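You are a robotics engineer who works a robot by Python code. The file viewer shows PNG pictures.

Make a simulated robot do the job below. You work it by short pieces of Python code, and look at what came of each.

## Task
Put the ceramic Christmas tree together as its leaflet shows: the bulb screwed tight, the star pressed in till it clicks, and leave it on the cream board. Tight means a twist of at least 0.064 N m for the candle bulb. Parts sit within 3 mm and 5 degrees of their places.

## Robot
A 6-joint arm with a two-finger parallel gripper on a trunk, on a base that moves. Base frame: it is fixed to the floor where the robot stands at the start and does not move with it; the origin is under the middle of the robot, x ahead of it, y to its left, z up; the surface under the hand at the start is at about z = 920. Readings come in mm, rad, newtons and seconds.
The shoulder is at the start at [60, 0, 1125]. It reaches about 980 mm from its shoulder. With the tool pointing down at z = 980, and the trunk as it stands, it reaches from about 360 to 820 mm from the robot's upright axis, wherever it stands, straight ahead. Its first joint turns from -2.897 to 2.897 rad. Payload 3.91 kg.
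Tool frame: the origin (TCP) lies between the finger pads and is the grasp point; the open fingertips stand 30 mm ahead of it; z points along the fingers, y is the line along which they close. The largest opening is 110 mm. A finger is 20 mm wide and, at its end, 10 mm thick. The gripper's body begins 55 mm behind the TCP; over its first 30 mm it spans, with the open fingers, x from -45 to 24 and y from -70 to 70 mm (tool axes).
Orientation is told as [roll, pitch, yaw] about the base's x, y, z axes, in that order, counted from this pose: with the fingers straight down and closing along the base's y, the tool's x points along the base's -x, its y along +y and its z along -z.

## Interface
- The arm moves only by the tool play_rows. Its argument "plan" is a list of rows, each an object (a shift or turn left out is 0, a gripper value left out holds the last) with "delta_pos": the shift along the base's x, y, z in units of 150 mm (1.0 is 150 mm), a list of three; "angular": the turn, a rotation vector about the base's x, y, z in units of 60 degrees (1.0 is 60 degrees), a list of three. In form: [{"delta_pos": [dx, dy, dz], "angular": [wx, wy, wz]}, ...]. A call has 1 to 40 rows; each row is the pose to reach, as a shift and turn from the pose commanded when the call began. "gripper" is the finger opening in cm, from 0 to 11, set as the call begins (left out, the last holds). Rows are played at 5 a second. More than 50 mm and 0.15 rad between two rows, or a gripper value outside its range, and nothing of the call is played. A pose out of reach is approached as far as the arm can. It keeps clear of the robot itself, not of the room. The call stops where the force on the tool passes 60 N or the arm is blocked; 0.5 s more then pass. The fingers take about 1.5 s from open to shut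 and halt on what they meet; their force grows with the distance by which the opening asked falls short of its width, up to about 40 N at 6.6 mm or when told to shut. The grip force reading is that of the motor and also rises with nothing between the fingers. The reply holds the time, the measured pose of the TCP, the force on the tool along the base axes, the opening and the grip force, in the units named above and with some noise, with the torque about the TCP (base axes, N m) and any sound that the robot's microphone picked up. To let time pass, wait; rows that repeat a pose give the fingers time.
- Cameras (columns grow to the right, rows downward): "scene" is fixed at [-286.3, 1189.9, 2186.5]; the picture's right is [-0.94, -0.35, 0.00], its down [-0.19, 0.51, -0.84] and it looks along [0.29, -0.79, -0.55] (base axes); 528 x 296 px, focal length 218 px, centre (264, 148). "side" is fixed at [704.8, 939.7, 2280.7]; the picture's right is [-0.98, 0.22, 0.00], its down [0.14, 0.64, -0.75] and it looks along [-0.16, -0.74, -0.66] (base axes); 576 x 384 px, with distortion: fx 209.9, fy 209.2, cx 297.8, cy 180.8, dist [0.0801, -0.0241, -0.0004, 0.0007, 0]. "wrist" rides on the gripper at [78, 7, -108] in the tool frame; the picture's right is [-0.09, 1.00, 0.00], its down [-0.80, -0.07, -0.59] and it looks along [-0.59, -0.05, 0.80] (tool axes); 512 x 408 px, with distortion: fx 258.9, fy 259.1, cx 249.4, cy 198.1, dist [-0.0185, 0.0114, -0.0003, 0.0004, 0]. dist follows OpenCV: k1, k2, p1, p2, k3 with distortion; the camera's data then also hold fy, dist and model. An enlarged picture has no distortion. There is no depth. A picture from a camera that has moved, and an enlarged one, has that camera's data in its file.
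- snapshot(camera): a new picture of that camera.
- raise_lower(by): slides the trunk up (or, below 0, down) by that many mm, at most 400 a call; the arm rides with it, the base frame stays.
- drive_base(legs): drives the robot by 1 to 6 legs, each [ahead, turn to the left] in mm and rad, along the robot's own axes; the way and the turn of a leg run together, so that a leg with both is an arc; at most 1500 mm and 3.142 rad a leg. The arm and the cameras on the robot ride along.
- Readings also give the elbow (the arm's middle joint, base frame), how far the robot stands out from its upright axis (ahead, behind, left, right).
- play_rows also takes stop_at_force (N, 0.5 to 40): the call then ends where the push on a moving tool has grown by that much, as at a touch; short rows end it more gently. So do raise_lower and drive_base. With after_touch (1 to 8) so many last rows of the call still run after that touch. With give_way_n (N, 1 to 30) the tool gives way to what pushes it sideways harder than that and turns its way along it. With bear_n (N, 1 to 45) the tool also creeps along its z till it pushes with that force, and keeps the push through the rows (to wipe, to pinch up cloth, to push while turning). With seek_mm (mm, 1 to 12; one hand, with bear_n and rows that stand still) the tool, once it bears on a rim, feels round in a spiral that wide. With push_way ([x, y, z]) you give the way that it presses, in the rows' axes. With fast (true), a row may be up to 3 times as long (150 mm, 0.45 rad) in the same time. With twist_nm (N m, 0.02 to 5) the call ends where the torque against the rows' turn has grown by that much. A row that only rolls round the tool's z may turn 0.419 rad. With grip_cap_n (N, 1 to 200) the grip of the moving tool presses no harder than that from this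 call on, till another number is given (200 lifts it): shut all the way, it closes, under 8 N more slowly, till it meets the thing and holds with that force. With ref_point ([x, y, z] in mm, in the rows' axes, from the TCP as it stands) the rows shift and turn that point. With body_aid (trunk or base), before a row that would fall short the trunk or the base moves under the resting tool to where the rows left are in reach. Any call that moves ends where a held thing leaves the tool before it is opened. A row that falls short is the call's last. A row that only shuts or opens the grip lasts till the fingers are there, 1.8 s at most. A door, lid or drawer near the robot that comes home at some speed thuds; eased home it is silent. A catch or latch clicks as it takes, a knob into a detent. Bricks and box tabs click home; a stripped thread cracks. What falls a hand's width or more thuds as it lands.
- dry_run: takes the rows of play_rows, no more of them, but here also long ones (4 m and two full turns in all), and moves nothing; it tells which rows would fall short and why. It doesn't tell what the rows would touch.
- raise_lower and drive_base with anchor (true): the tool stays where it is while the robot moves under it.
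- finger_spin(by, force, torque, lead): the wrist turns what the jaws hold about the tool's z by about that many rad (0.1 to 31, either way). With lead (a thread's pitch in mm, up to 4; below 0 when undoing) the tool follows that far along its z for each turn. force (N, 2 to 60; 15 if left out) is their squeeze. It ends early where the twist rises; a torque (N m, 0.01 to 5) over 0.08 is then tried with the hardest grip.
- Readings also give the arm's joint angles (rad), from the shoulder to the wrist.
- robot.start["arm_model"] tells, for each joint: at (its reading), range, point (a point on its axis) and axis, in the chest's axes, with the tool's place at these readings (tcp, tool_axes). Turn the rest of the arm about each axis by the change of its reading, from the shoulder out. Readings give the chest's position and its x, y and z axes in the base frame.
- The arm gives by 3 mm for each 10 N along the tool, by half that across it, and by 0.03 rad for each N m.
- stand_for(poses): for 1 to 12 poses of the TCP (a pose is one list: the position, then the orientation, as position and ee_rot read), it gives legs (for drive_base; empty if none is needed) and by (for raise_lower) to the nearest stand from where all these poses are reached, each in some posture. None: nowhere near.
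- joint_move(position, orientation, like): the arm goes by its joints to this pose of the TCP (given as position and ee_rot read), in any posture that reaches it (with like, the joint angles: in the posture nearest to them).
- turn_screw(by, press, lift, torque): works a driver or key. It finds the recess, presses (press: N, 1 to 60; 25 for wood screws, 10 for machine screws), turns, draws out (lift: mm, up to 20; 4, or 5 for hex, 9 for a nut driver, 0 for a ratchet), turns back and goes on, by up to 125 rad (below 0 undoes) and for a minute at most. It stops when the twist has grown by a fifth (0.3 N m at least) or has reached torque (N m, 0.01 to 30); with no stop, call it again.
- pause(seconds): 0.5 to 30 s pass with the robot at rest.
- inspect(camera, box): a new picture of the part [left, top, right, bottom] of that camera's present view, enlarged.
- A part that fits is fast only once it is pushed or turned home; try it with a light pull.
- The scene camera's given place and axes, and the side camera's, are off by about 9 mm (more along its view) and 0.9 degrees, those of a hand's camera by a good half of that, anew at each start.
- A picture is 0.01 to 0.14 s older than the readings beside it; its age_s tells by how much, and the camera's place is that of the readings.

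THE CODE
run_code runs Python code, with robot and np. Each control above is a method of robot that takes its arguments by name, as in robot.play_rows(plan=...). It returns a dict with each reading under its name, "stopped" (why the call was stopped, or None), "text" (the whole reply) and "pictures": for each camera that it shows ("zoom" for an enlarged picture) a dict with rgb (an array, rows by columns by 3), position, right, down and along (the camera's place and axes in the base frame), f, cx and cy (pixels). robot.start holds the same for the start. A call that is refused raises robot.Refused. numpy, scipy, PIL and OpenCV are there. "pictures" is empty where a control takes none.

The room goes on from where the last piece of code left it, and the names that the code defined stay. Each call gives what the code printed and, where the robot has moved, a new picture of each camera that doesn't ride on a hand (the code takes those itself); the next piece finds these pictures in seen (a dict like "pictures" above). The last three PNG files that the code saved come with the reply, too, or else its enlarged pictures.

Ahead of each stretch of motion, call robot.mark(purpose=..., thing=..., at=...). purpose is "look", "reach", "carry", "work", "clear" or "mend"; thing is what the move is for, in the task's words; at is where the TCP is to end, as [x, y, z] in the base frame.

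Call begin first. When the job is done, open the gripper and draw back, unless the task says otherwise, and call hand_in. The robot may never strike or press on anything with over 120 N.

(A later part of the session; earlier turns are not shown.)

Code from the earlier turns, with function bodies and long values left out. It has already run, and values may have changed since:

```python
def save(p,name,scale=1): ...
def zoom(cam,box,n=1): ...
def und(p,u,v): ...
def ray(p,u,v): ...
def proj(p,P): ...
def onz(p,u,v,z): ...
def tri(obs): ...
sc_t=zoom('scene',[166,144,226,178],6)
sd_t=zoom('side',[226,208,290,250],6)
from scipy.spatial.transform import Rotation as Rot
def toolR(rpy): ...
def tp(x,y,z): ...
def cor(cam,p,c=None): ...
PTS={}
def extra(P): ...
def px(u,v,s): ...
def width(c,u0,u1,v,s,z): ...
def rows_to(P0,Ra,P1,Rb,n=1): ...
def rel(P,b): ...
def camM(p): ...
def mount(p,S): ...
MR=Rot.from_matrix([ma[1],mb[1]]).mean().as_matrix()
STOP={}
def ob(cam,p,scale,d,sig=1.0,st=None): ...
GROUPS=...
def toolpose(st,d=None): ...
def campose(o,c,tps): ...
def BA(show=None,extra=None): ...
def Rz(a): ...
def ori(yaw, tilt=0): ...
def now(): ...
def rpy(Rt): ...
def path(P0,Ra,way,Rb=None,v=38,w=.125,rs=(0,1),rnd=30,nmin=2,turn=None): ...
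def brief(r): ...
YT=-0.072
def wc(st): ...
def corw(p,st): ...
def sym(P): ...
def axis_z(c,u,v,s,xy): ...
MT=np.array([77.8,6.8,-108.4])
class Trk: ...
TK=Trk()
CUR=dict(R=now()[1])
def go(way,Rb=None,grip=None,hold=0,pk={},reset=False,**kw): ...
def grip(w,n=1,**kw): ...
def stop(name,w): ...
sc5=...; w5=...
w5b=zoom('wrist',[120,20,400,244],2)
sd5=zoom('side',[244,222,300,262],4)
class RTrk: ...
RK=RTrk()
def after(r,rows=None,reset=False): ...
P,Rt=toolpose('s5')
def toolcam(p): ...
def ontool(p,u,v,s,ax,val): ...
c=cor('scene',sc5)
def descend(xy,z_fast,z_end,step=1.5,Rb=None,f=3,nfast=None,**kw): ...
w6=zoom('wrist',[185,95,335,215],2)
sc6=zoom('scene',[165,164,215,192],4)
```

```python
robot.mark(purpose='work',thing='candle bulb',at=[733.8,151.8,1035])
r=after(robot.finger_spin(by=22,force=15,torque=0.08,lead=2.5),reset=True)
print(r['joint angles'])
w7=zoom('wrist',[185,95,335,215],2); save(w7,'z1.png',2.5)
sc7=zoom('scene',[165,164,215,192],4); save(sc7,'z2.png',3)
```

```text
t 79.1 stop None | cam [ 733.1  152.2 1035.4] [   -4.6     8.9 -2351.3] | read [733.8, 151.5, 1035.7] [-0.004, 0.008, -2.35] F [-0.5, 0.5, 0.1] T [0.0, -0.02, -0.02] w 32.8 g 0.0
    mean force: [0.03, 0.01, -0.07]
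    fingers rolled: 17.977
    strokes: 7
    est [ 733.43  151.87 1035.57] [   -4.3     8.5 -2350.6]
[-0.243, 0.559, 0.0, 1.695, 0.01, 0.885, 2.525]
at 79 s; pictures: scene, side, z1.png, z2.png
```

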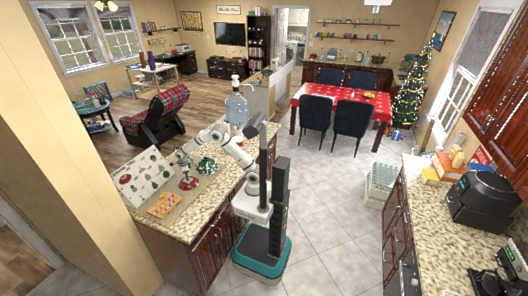

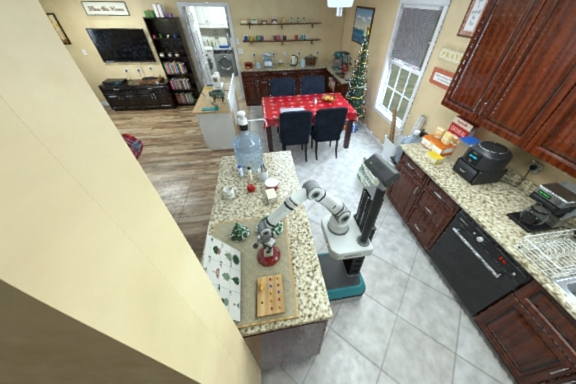

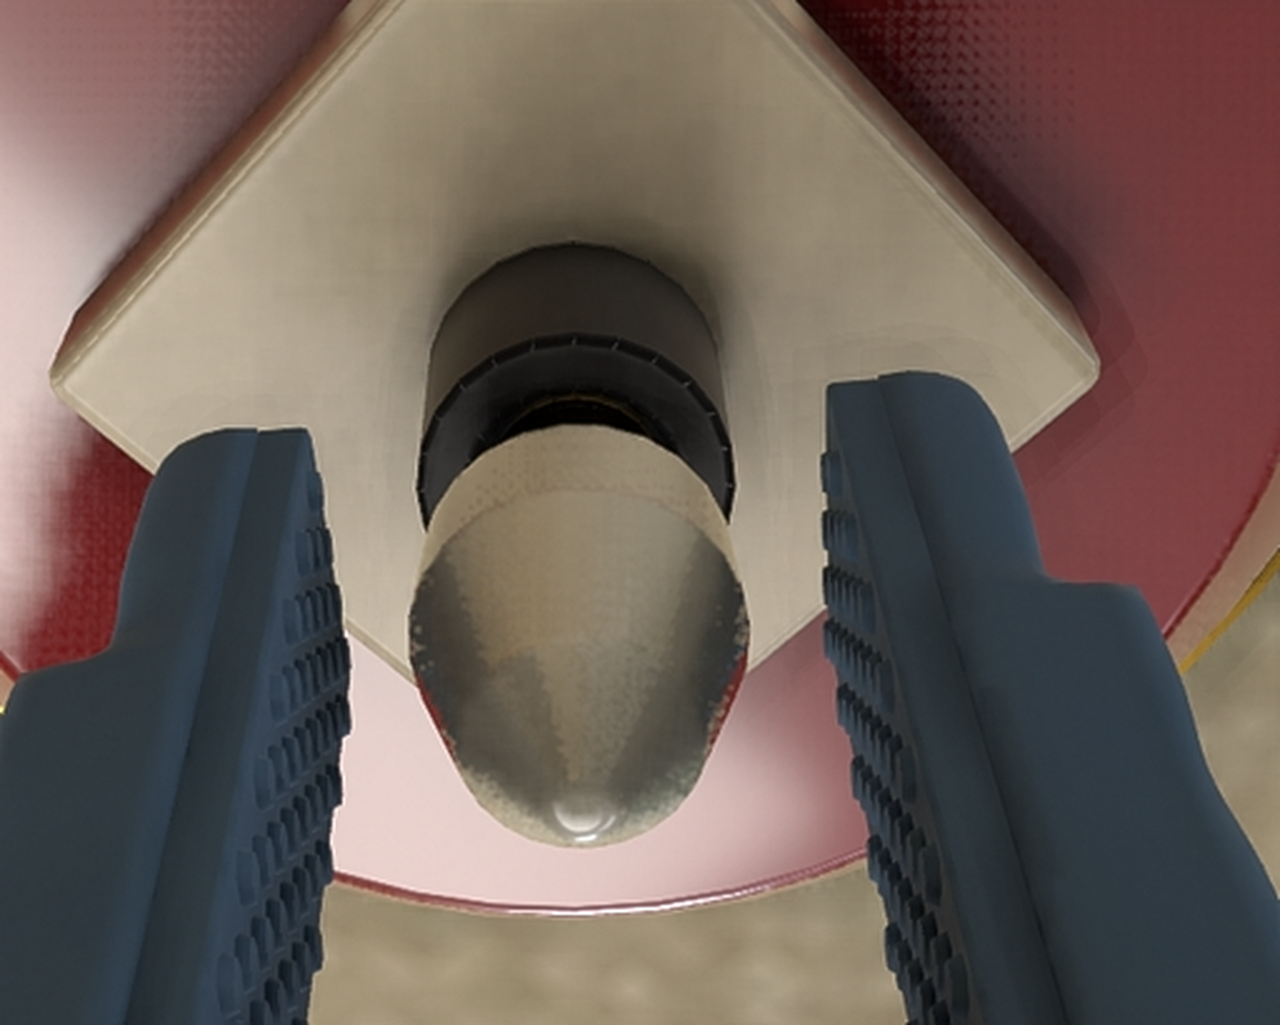

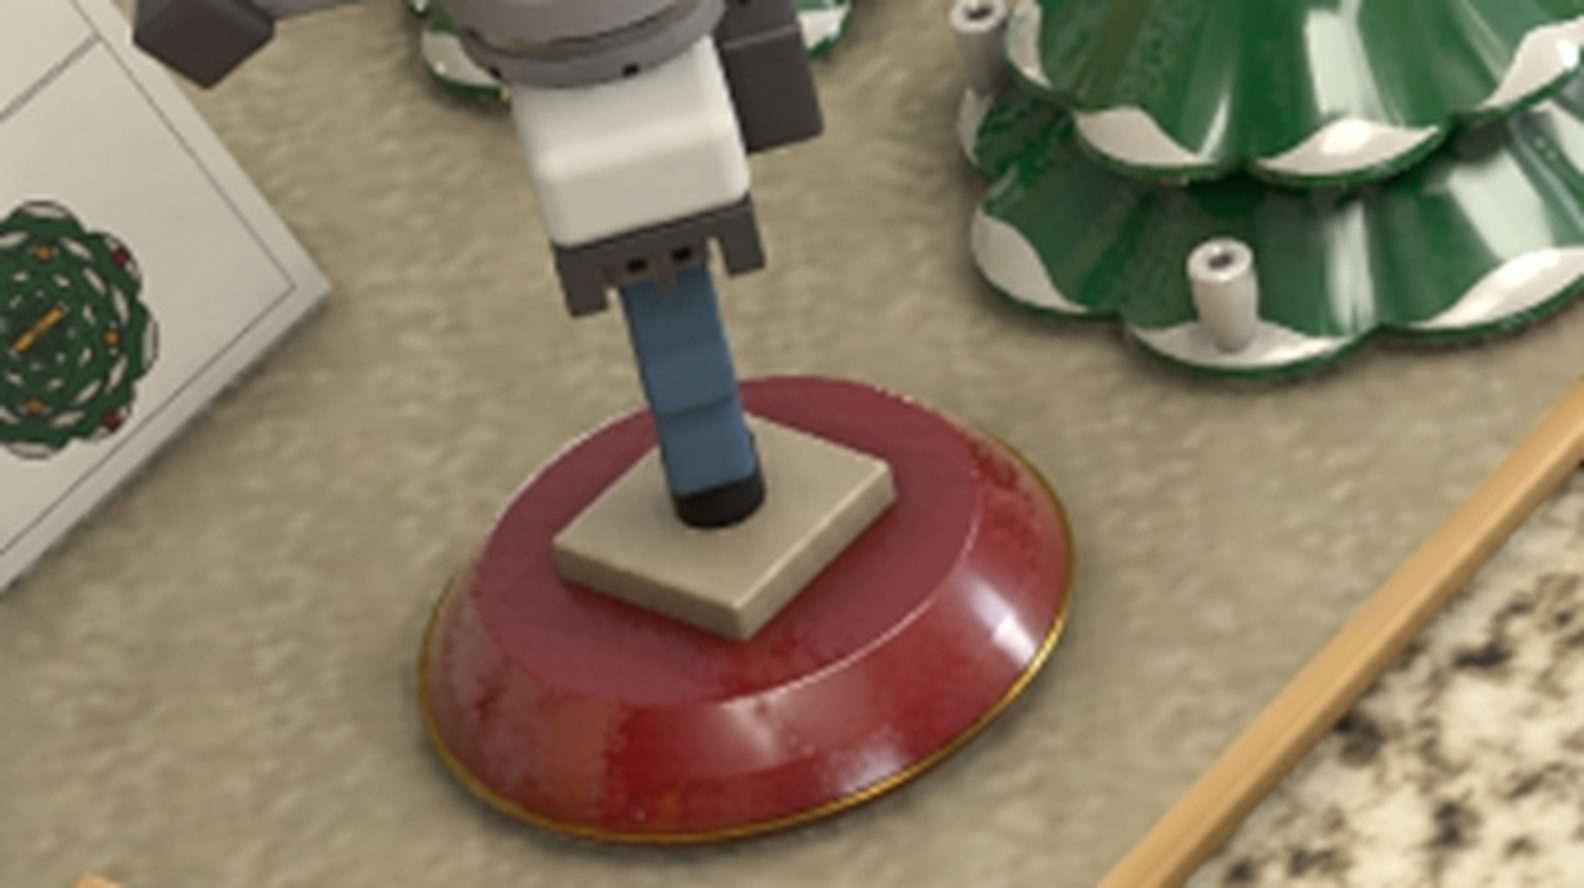

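```python
print(r['text']); print({k:v for k,v in r.items() if k not in('text','pictures')})
```

```text
time: 79.1
position: [733.8, 151.5, 1035.7]
ee_rot: [-0.004, 0.008, -2.35]
wrist_force: [-0.5, 0.5, 0.1]
mean force: [0.03, 0.01, -0.07]
torque: [0.0, -0.02, -0.02]
width: 32.8
grip_force: 0.0
joint angles: [-0.243, 0.559, 0.0, 1.695, 0.01, 0.885, 2.525]
elbow: [427.7, 94.6, 1444.1]
trunk travel left (down, up): [-550.0, 60.0]
robot x, y, heading: [131.7, 55.5, -0.063]
stands out: [681.0, 260.0, 263.0, 263.0]
chest position: [128.9, 53.2, 1126.2]
chest axes: [[0.9981, -0.0611, -0.0002], [0.0611, 0.9981, 0.0], [0.0002, 0.0, 1.0]]
fingers rolled: 17.977
strokes: 7
{'stopped': None, 'time': 79.1, 'position': [733.8, 151.5, 1035.7], 'ee_rot': [-0.004, 0.008, -2.35], 'wrist_force': [-0.5, 0.5, 0.1], 'mean force': [0.03, 0.01, -0.07], 'torque': [0.0, -0.02, -0.02], 'width': 32.8, 'grip_force': 0.0, 'joint angles': [-0.243, 0.559, 0.0, 1.695, 0.01, 0.885, 2.525], 'elbow': [427.7, 94.6, 1444.1], 'trunk travel left (down, up)': [-550.0, 60.0], 'robot x, y, heading': [131.7, 55.5, -0.063], 'stands out': [681.0, 260.0, 263.0, 263.0], 'chest position': [128.9, 53.2, 1126.2], 'chest axes': [[0.9981, -0.0611, -0.0002], [0.0611, 0.9981, 0.0], [0.0002, 0.0, 1.0]], 'fingers rolled': 17.977, 'strokes': 7}
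at 79 s; pictures: none, as the robot has not moved
```

```python
robot.mark(purpose='work',thing='candle bulb',at=[733.6,151.8,1033])
r=after(robot.finger_spin(by=10,force=15,torque=0.08,lead=2.5),reset=True)
print(r['text'])
w7=zoom('wrist',[185,95,335,215],2); save(w7,'z1.png',2.5)
sc7=zoom('scene',[165,164,215,192],4); save(sc7,'z2.png',3)
```

```text
t 99.7 stop the twist at the wrist rose to the torque asked for | cam [ 735.5  151.7 1034.8] [   1.5  -11.3 1144.8] | read [733.9, 151.9, 1035.7] [0.002, -0.011, 1.143] F [0.2, -0.3, 1.2] T [-0.03, -0.02, -0.02] w 32.8 g 0.1
    mean force: [0.03, -0.03, 0.02]
    fingers rolled: 0.541
    strokes: 2
    stopped: the twist at the wrist rose to the torque asked for
    est [ 734.7   151.81 1035.24] [   1.8  -11.2 1143.9]
time: 99.7
position: [733.9, 151.9, 1035.7]
ee_rot: [0.002, -0.011, 1.143]
wrist_force: [0.2, -0.3, 1.2]
mean force: [0.03, -0.03, 0.02]
torque: [-0.03, -0.02, -0.02]
width: 32.8
grip_force: 0.1
joint angles: [-0.243, 0.557, 0.0, 1.696, 0.014, 0.883, -0.97]
elbow: [427.7, 94.6, 1444.1]
trunk travel left (down, up): [-550.0, 60.0]
robot x, y, heading: [131.7, 55.5, -0.063]
stands out: [660.0, 260.0, 263.0, 263.0]
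chest position: [128.9, 53.2, 1126.2]
chest axes: [[0.9981, -0.0611, -0.0002], [0.0611, 0.9981, 0.0], [0.0002, 0.0, 1.0]]
fingers rolled: 0.541
strokes: 2
stopped: the twist at the wrist rose to the torque asked for
at 100 s; pictures: scene, side, z1.png, z2.png
```

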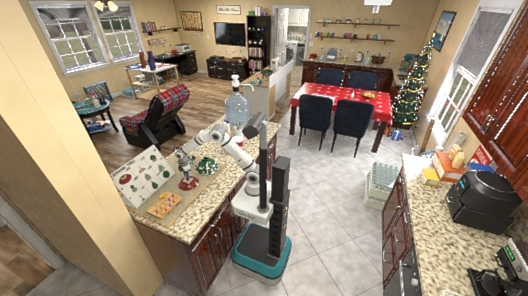

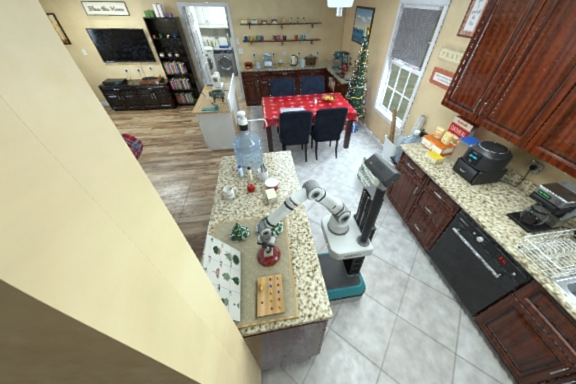

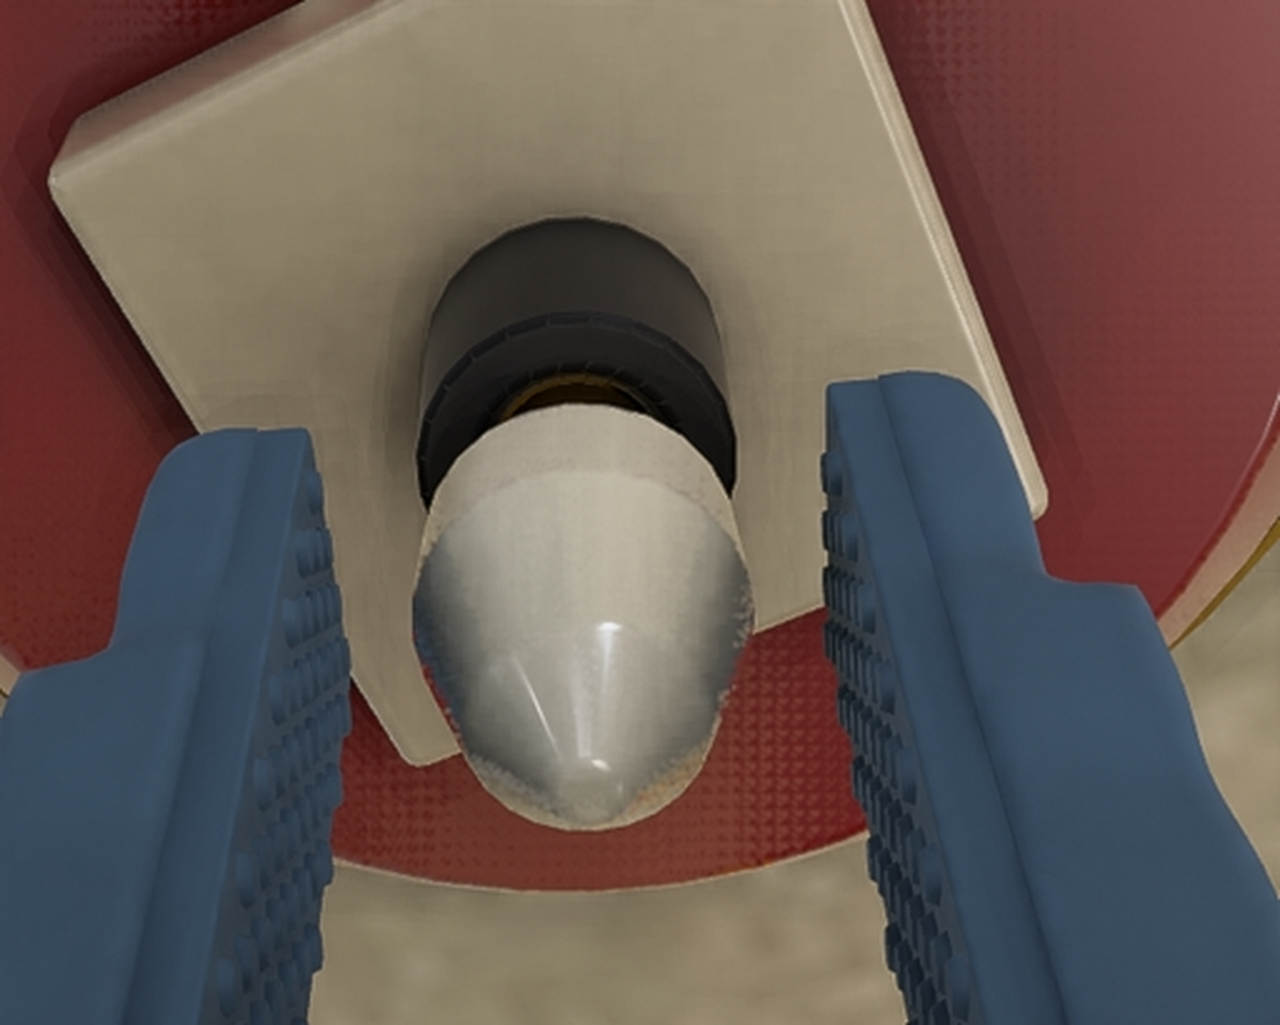

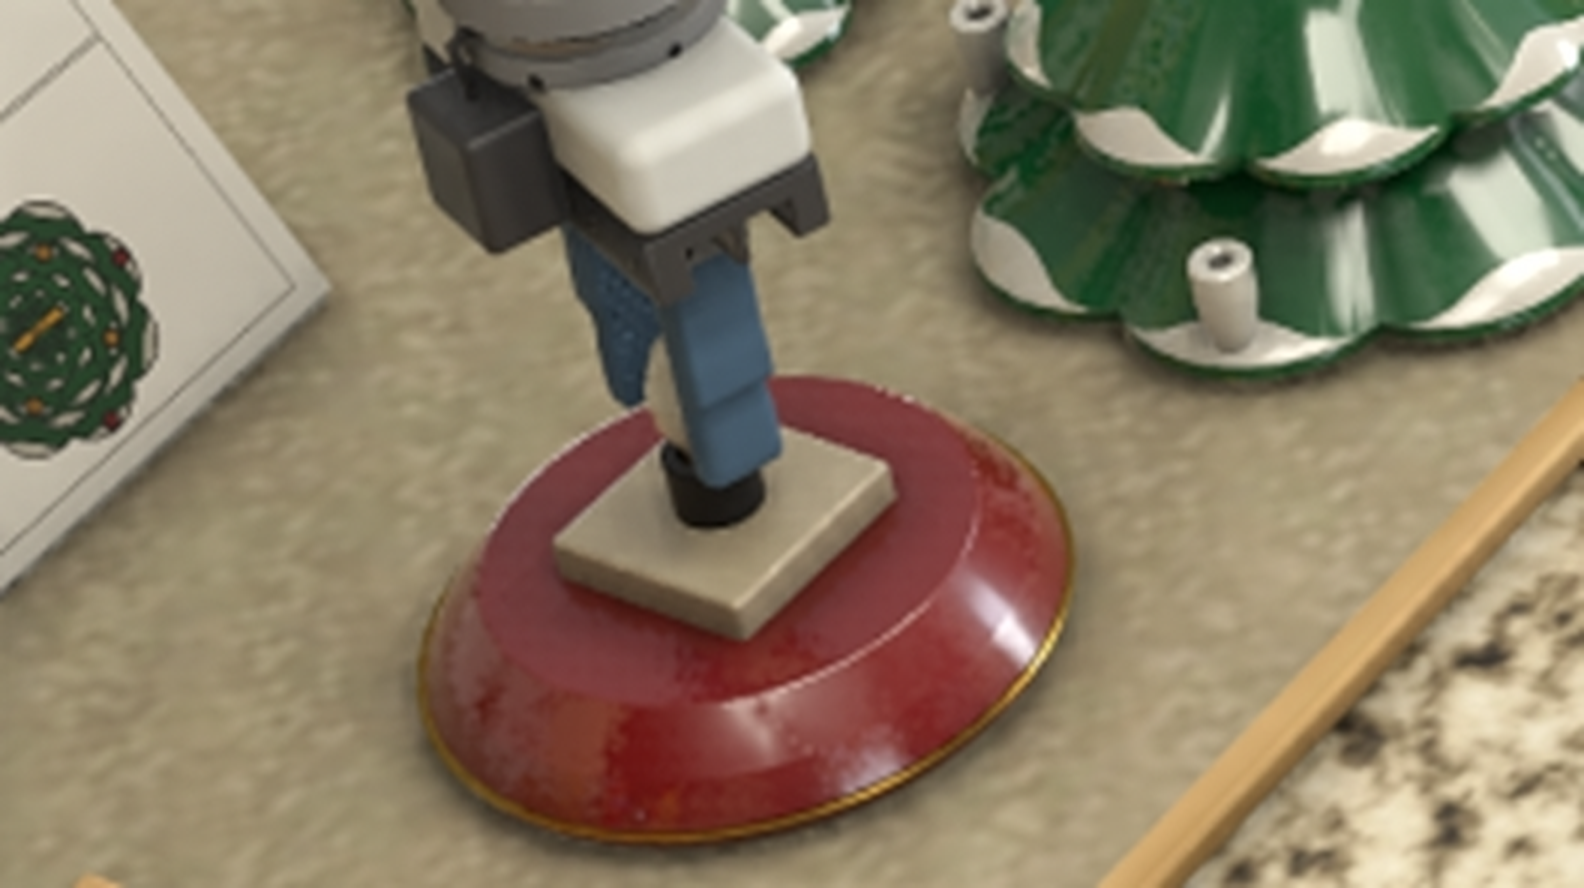

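```python
Lc=np.mean([PTS[n] for n in('LA','LB','LC','LD')],0); print(Lc,np.mean([PTS[n] for n in('c1','c2','c3','c4')],0))
def sqyaw(names,P=None):
    Q=np.array([(P or PTS)[n][:2] for n in names]); Q=Q-Q.mean(0); z=(Q[:,0]+1j*Q[:,1]); return np.angle(np.sum(z**4))/4
YL=sqyaw(['LA','LB','LC','LD']); print(YL,sqyaw(['c1','c2','c3','c4'])+np.pi/4,sqyaw(['p1','p2','p3','p4'])-np.pi/4)
P=TK.pos(); tgt=[Lc[0],Lc[1],1100]
robot.mark(purpose='reach',thing='lower tier of the tree',at=tgt)
r=go([[P[0],P[1],1110],[705,-45,1115],tgt],ori(YL),grip=72,pk=dict(rs=(.15,.95),rnd=35),grip_cap_n=200)
stop('s8',72)
w8=zoom('wrist',[40,0,480,250],2); save(w8,'z1.png',3)
w8b=zoom('wrist',[170,90,350,215],2); save(w8b,'z2.png',3)
for n in ['LA','LB','LC','LD','c1','c2','c3','c4']: print(n,(proj(corw(w8,'s8'),PTS[n])+.5)*3-.5,(proj(corw(w8b,'s8'),PTS[n])+.5)*3-.5)
```

```text
[700.03 -77.89 969.28] [ 700.02  -78.36 1042.57]
0.2722348484366644 0.26868686258506647 -0.06927317169587033
t 102.3 stop None | cam [ 699.7  -79.3 1100.2] [  2.   -2.1 276.2] | read [699.1, -78.8, 1099.7] [0.002, -0.001, 0.276] F [-0.3, -1.5, 0.3] T [0.04, 0.03, 0.01] w 71.9 g 0.1
    joints allow a turn about the tool's z of: [3.491, -2.443]
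    est [ 699.71  -78.46 1099.96] [  1.   -0.8 274.2]
LA [764.26 728.34] [756.84 975.12]
LB [1133.59  378.6 ] [1662.62  117.37]
LC [ 697.13 -115.2 ] [  592.2  -1093.67]
LD [360.14 450.45] [-234.28  293.58]
c1 [633.78 650.68] [436.83 784.65]
c2 [598.76 418.8 ] [350.94 215.97]
c3 [867.25 392.96] [1009.43  152.6 ]
c4 [866.25 630.89] [1006.98  736.12]
at 102 s; pictures: scene, side, z1.png, z2.png
```

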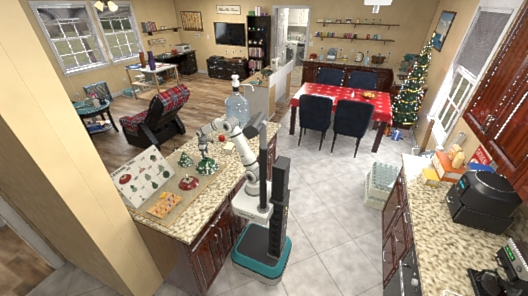

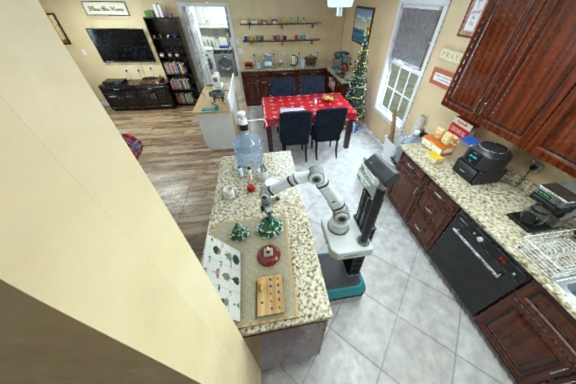

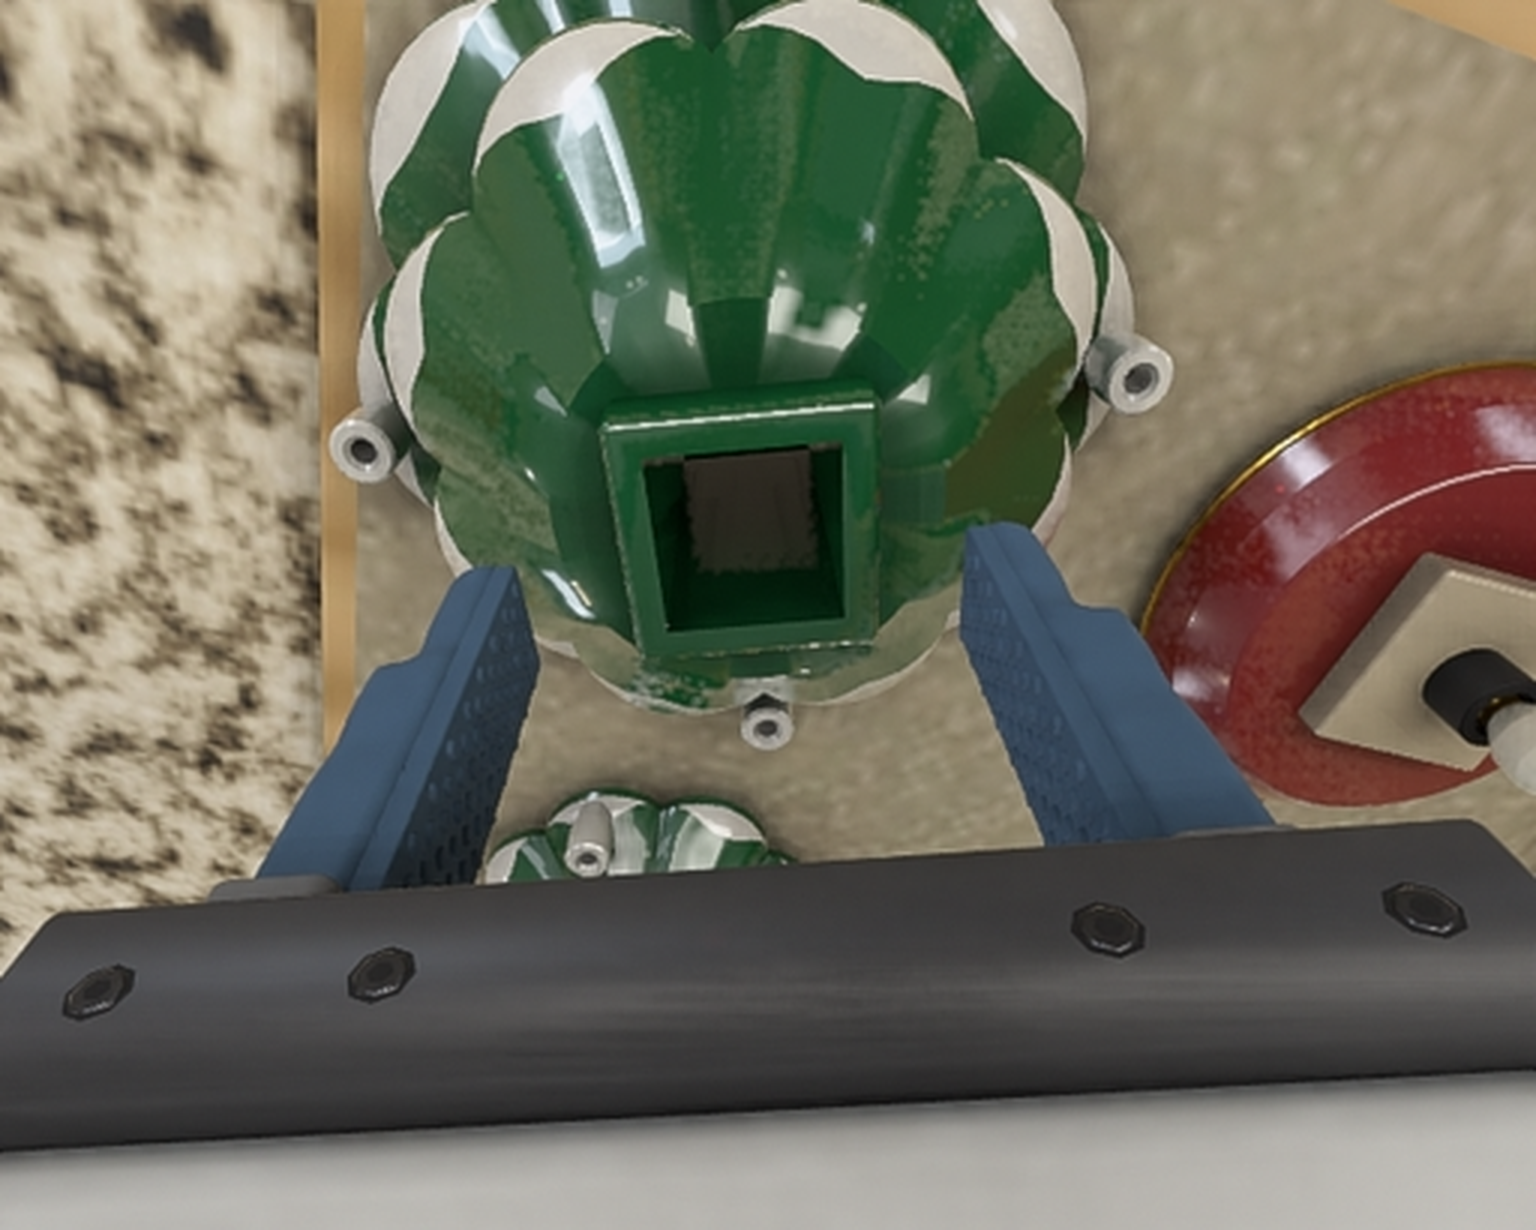

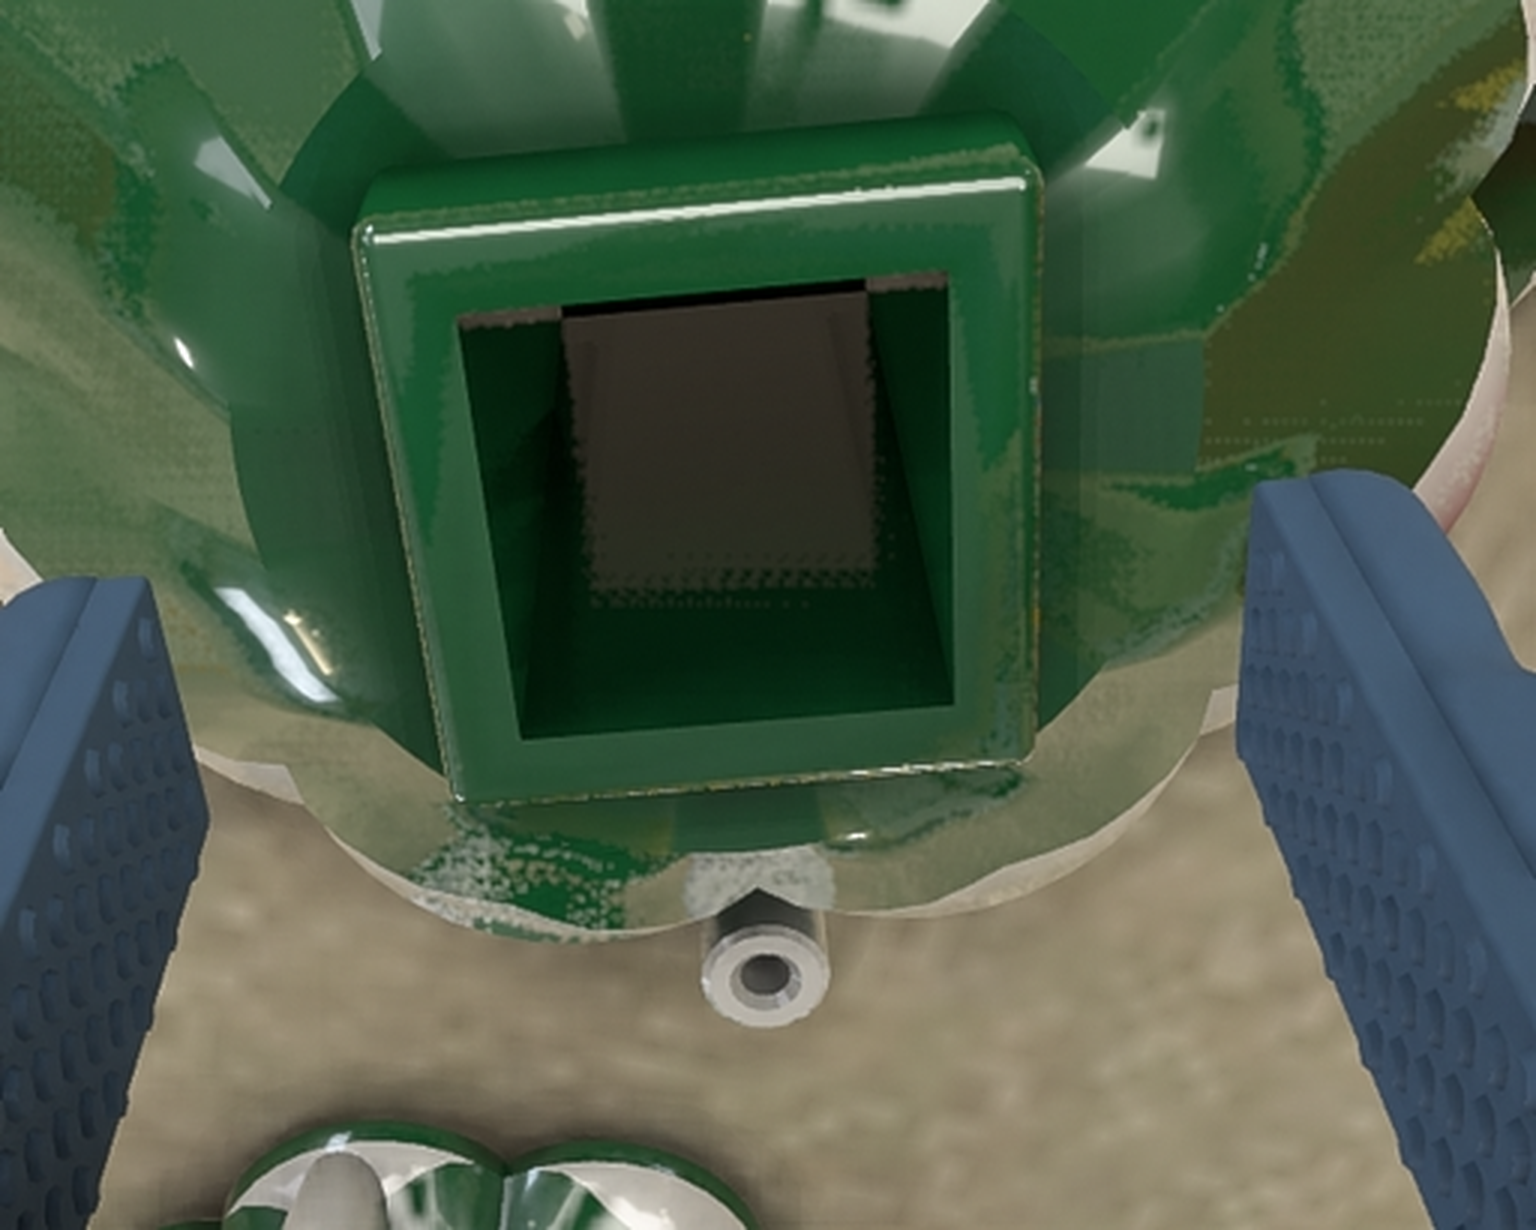

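```python
ob('wrist',w8b,3,{'i1':(523,740),'i2':(458,318),'i3':(947,271),'i4':(954,704),'LA':(766,977),'@f1':(146,577),'@f2':(209,822),'@f3':(1254,484),'@f4':(1237,752)},1,'s8')
ob('wrist',w8,3,dict(LB=(1141,376),LD=(361,451),UC=(588,860)),.6,'s8')
ob('side',sd_t,2.5,dict(i1=(877,234),i2=(977,194),i3=(1021,266),i4=(921,307)),1); ob('scene',sc_t,3,dict(i1=(1006,337),i2=(1113,339),i3=(1081,404),i4=(972,400)),1.2)
GROUPS.append(['i1','i2','i3','i4'])
BA(['sock','@f1','LA','LB','LC','LD','i1','i2','i3','i4','UC','Utop'],sym)
Lc=np.mean([PTS[n] for n in('LA','LB','LC','LD')],0); Ic=np.mean([PTS[n] for n in('i1','i2','i3','i4')],0); print(Lc,Ic,sqyaw(['LA','LB','LC','LD']),sqyaw(['i1','i2','i3','i4'])+np.pi/4)
P,Rt=toolpose('s8'); print(P,rpy(Rt),'collar in tool',Rt.T@(Ic-P))
ic=Rt.T@(Ic-P); print('outer',ontool(w8b,372,400,3,2,ic[2]+1),ontool(w8b,1040,400,3,2,ic[2]+1),'foot',ontool(w8b,690,142,3,0,ic[0]+25))
cs=cor('scene',sc_t); e=(PTS['c3']+PTS['c4'])/2; print('foot scene',axis_z(cs,1027,447,3,e[:2]))
```

```text
scene [ 6.77  2.45 -0.62] [-0.92  0.55  0.2 ]
side [ -1.96   1.44 -13.55] [0.18 0.36 0.43]
wrist [-2.35  2.72  6.66] [-0.46  0.2   0.13]
{'s2': ([-0.4, -0.5, -0.0], [-0.2, 0.4, -0.3]), 's3': ([0.1, 0.3, 0.0], [0.0, 0.0, -0.1]), 's5': ([0.1, -0.1, 0.1], [-0.2, 0.1, 0.0]), 's8': ([0.1, -0.1, -0.1], [-0.1, -0.5, -0.5])}
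sock [733.27 152.03 996.9 ] sd [0.5 0.4 0.9] [0.5, 1.4, 0.2, 0.7]
@f1 [ 9.75  0.66 29.99] sd [0.1 0.1 0.3] [0.7, 0.2, 0.6, 0.4, 0.2, 0.3, 0.3]
LA [796.24 -50.17 970.46] sd [0.7 0.6 0.9] [0.6, 0.5, 0.4, 0.3]
LB [672.07  19.11 970.46] sd [0.6 0.6 0.9] [0.6, 1.0, 0.8, 0.1, 0.8]
LC [ 603.16 -103.98  970.49] sd [0.7 0.9 0.9] [0.1, 0.7, 1.0]
LD [ 726.79 -173.89  970.46] sd [0.7 0.8 0.9] [0.2, 0.1]
i1 [ 722.2   -89.18 1045.9 ] sd [0.6 0.5 0.9] [0.1, 0.2, 0.6]
i2 [ 687.94  -98.9  1045.93] sd [0.5 0.5 0.9] [0.1, 0.4, 1.0]
i3 [ 678.07  -64.67 1045.98] sd [0.5 0.4 0.9] [0.2, 0.5, 0.4]
i4 [ 712.35  -55.   1045.99] sd [0.6 0.5 0.9] [0.2, 1.0, 0.9]
UC [ 868.25 -102.32  967.74] sd [0.8 0.8 1.1] [0.4, 0.2, 0.1]
Utop [ 928.64  -73.63 1056.22] sd [0.9 1.4 1.6] [0.4, 0.3]
[699.57 -77.23 970.47] [ 700.14  -76.94 1045.95] 0.27405207677758703 0.27817637175138654
[ 699.79  -78.54 1099.91] [ 0.   -0.    0.27] collar in tool [-0.7   1.4  53.96]
outer [ 10.99 -23.95  54.96] [ 6.46 26.11 54.96] foot [24.3   1.29 66.59]
foot scene [ 694.11  -53.96 1031.09]
at 102 s; pictures: none, as the robot has not moved
```

```python
tgt=[699.9,-77.1,1065]
robot.mark(purpose='reach',thing='lower tier of the tree',at=tgt)
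r=go([tgt],ori(0.276),pk=dict(v=18))
r=grip(0)
w9b=zoom('wrist',[150,110,370,260],2); save(w9b,'z1.png',2.5); stop('s9',r['width'])
```

```text
t 103.6 stop None | cam [ 700.   -76.5 1065.7] [  1.7   0.2 277.2] | read [699.2, -76.9, 1065.8] [0.001, -0.001, 0.276] F [0.5, -0.4, -0.8] T [0.01, 0.0, -0.02] w 71.9 g 0.1
    joints allow a turn about the tool's z of: [3.491, -2.443]
    est [ 699.8   -76.96 1065.24] [  0.5  -0.1 276.2]
t 104.7 stop None | cam [ 700.5  -76.6 1065.2] [  0.7   0.9 277. ] | read [699.7, -77.0, 1065.4] [0.001, 0.0, 0.276] F [0.0, -2.1, 0.9] T [-0.05, -0.01, 0.0] w 49.6 g 39.4
    mean force: [-0.08, -0.92, -0.05]
    joints allow a turn about the tool's z of: [3.491, -2.443]
    est [ 699.87  -76.92 1065.26] [  0.6   0.  276.3]
at 105 s; pictures: scene, side, z1.png
```

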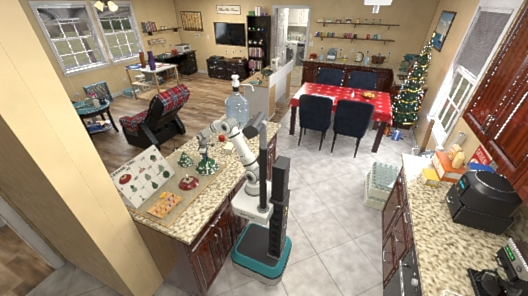

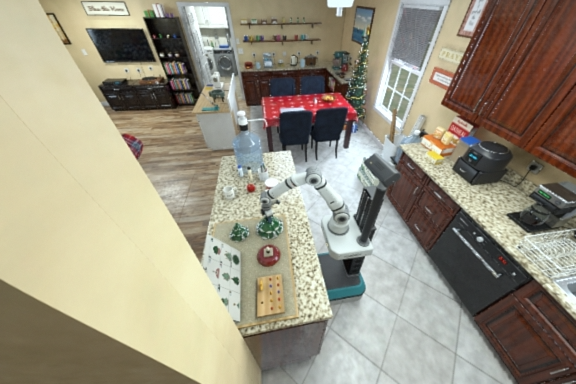

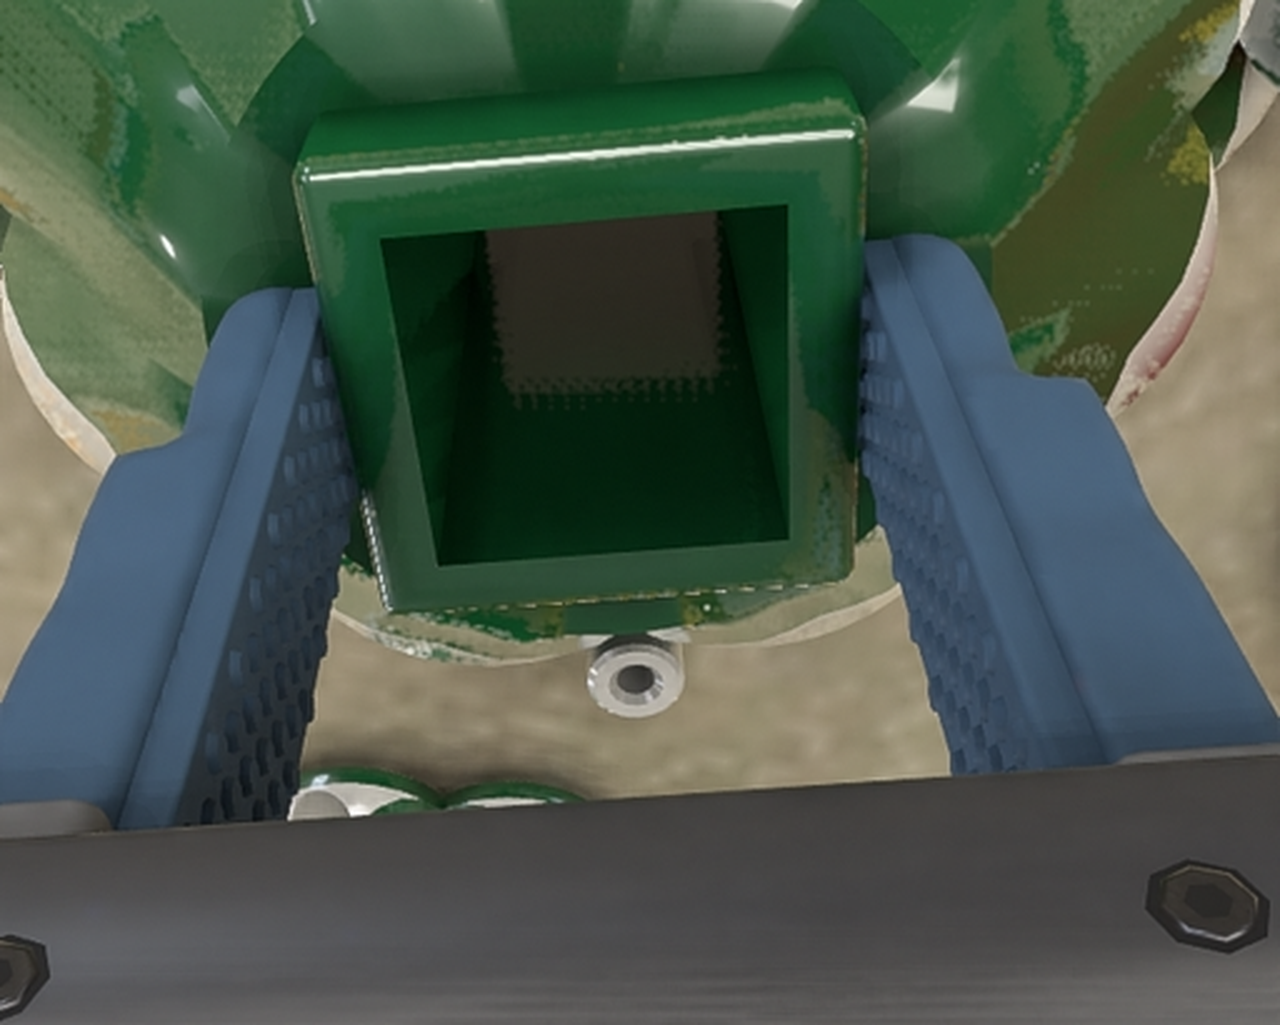

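```python
P=TK.pos(); YB=-0.070; tgt=[733.3,152.0,1184]
robot.mark(purpose='carry',thing='lower tier of the tree',at=tgt)
r=go([[P[0],P[1],1198],[728,120,1198],tgt],ori(YB),pk=dict(v=28,rs=(.2,.9),rnd=70),hold=0)
stop('s10',r['width'])
w10b=zoom('wrist',[150,110,370,260],2); save(w10b,'z1.png',2.5)
sc10=zoom('scene',[155,150,225,198],4); save(sc10,'z2.png',3)
sd10=zoom('side',[236,220,304,270],4); save(sd10,'z3.png',2.5)
```

```text
t 108.1 stop None | cam [ 734.1  152.8 1183.3] [ -7.5   2.3 -66.1] | read [734.7, 153.9, 1183.6] [-0.006, -0.001, -0.068] F [0.0, -0.8, -6.7] T [-0.02, -0.02, -0.01] w 49.6 g 39.7
    joints allow a turn about the tool's z of: [2.618, -3.142]
    est [ 733.52  152.27 1183.89] [ -1.4   0.1 -69.4]
at 108 s; pictures: scene, side, z1.png, z2.png, z3.png
```

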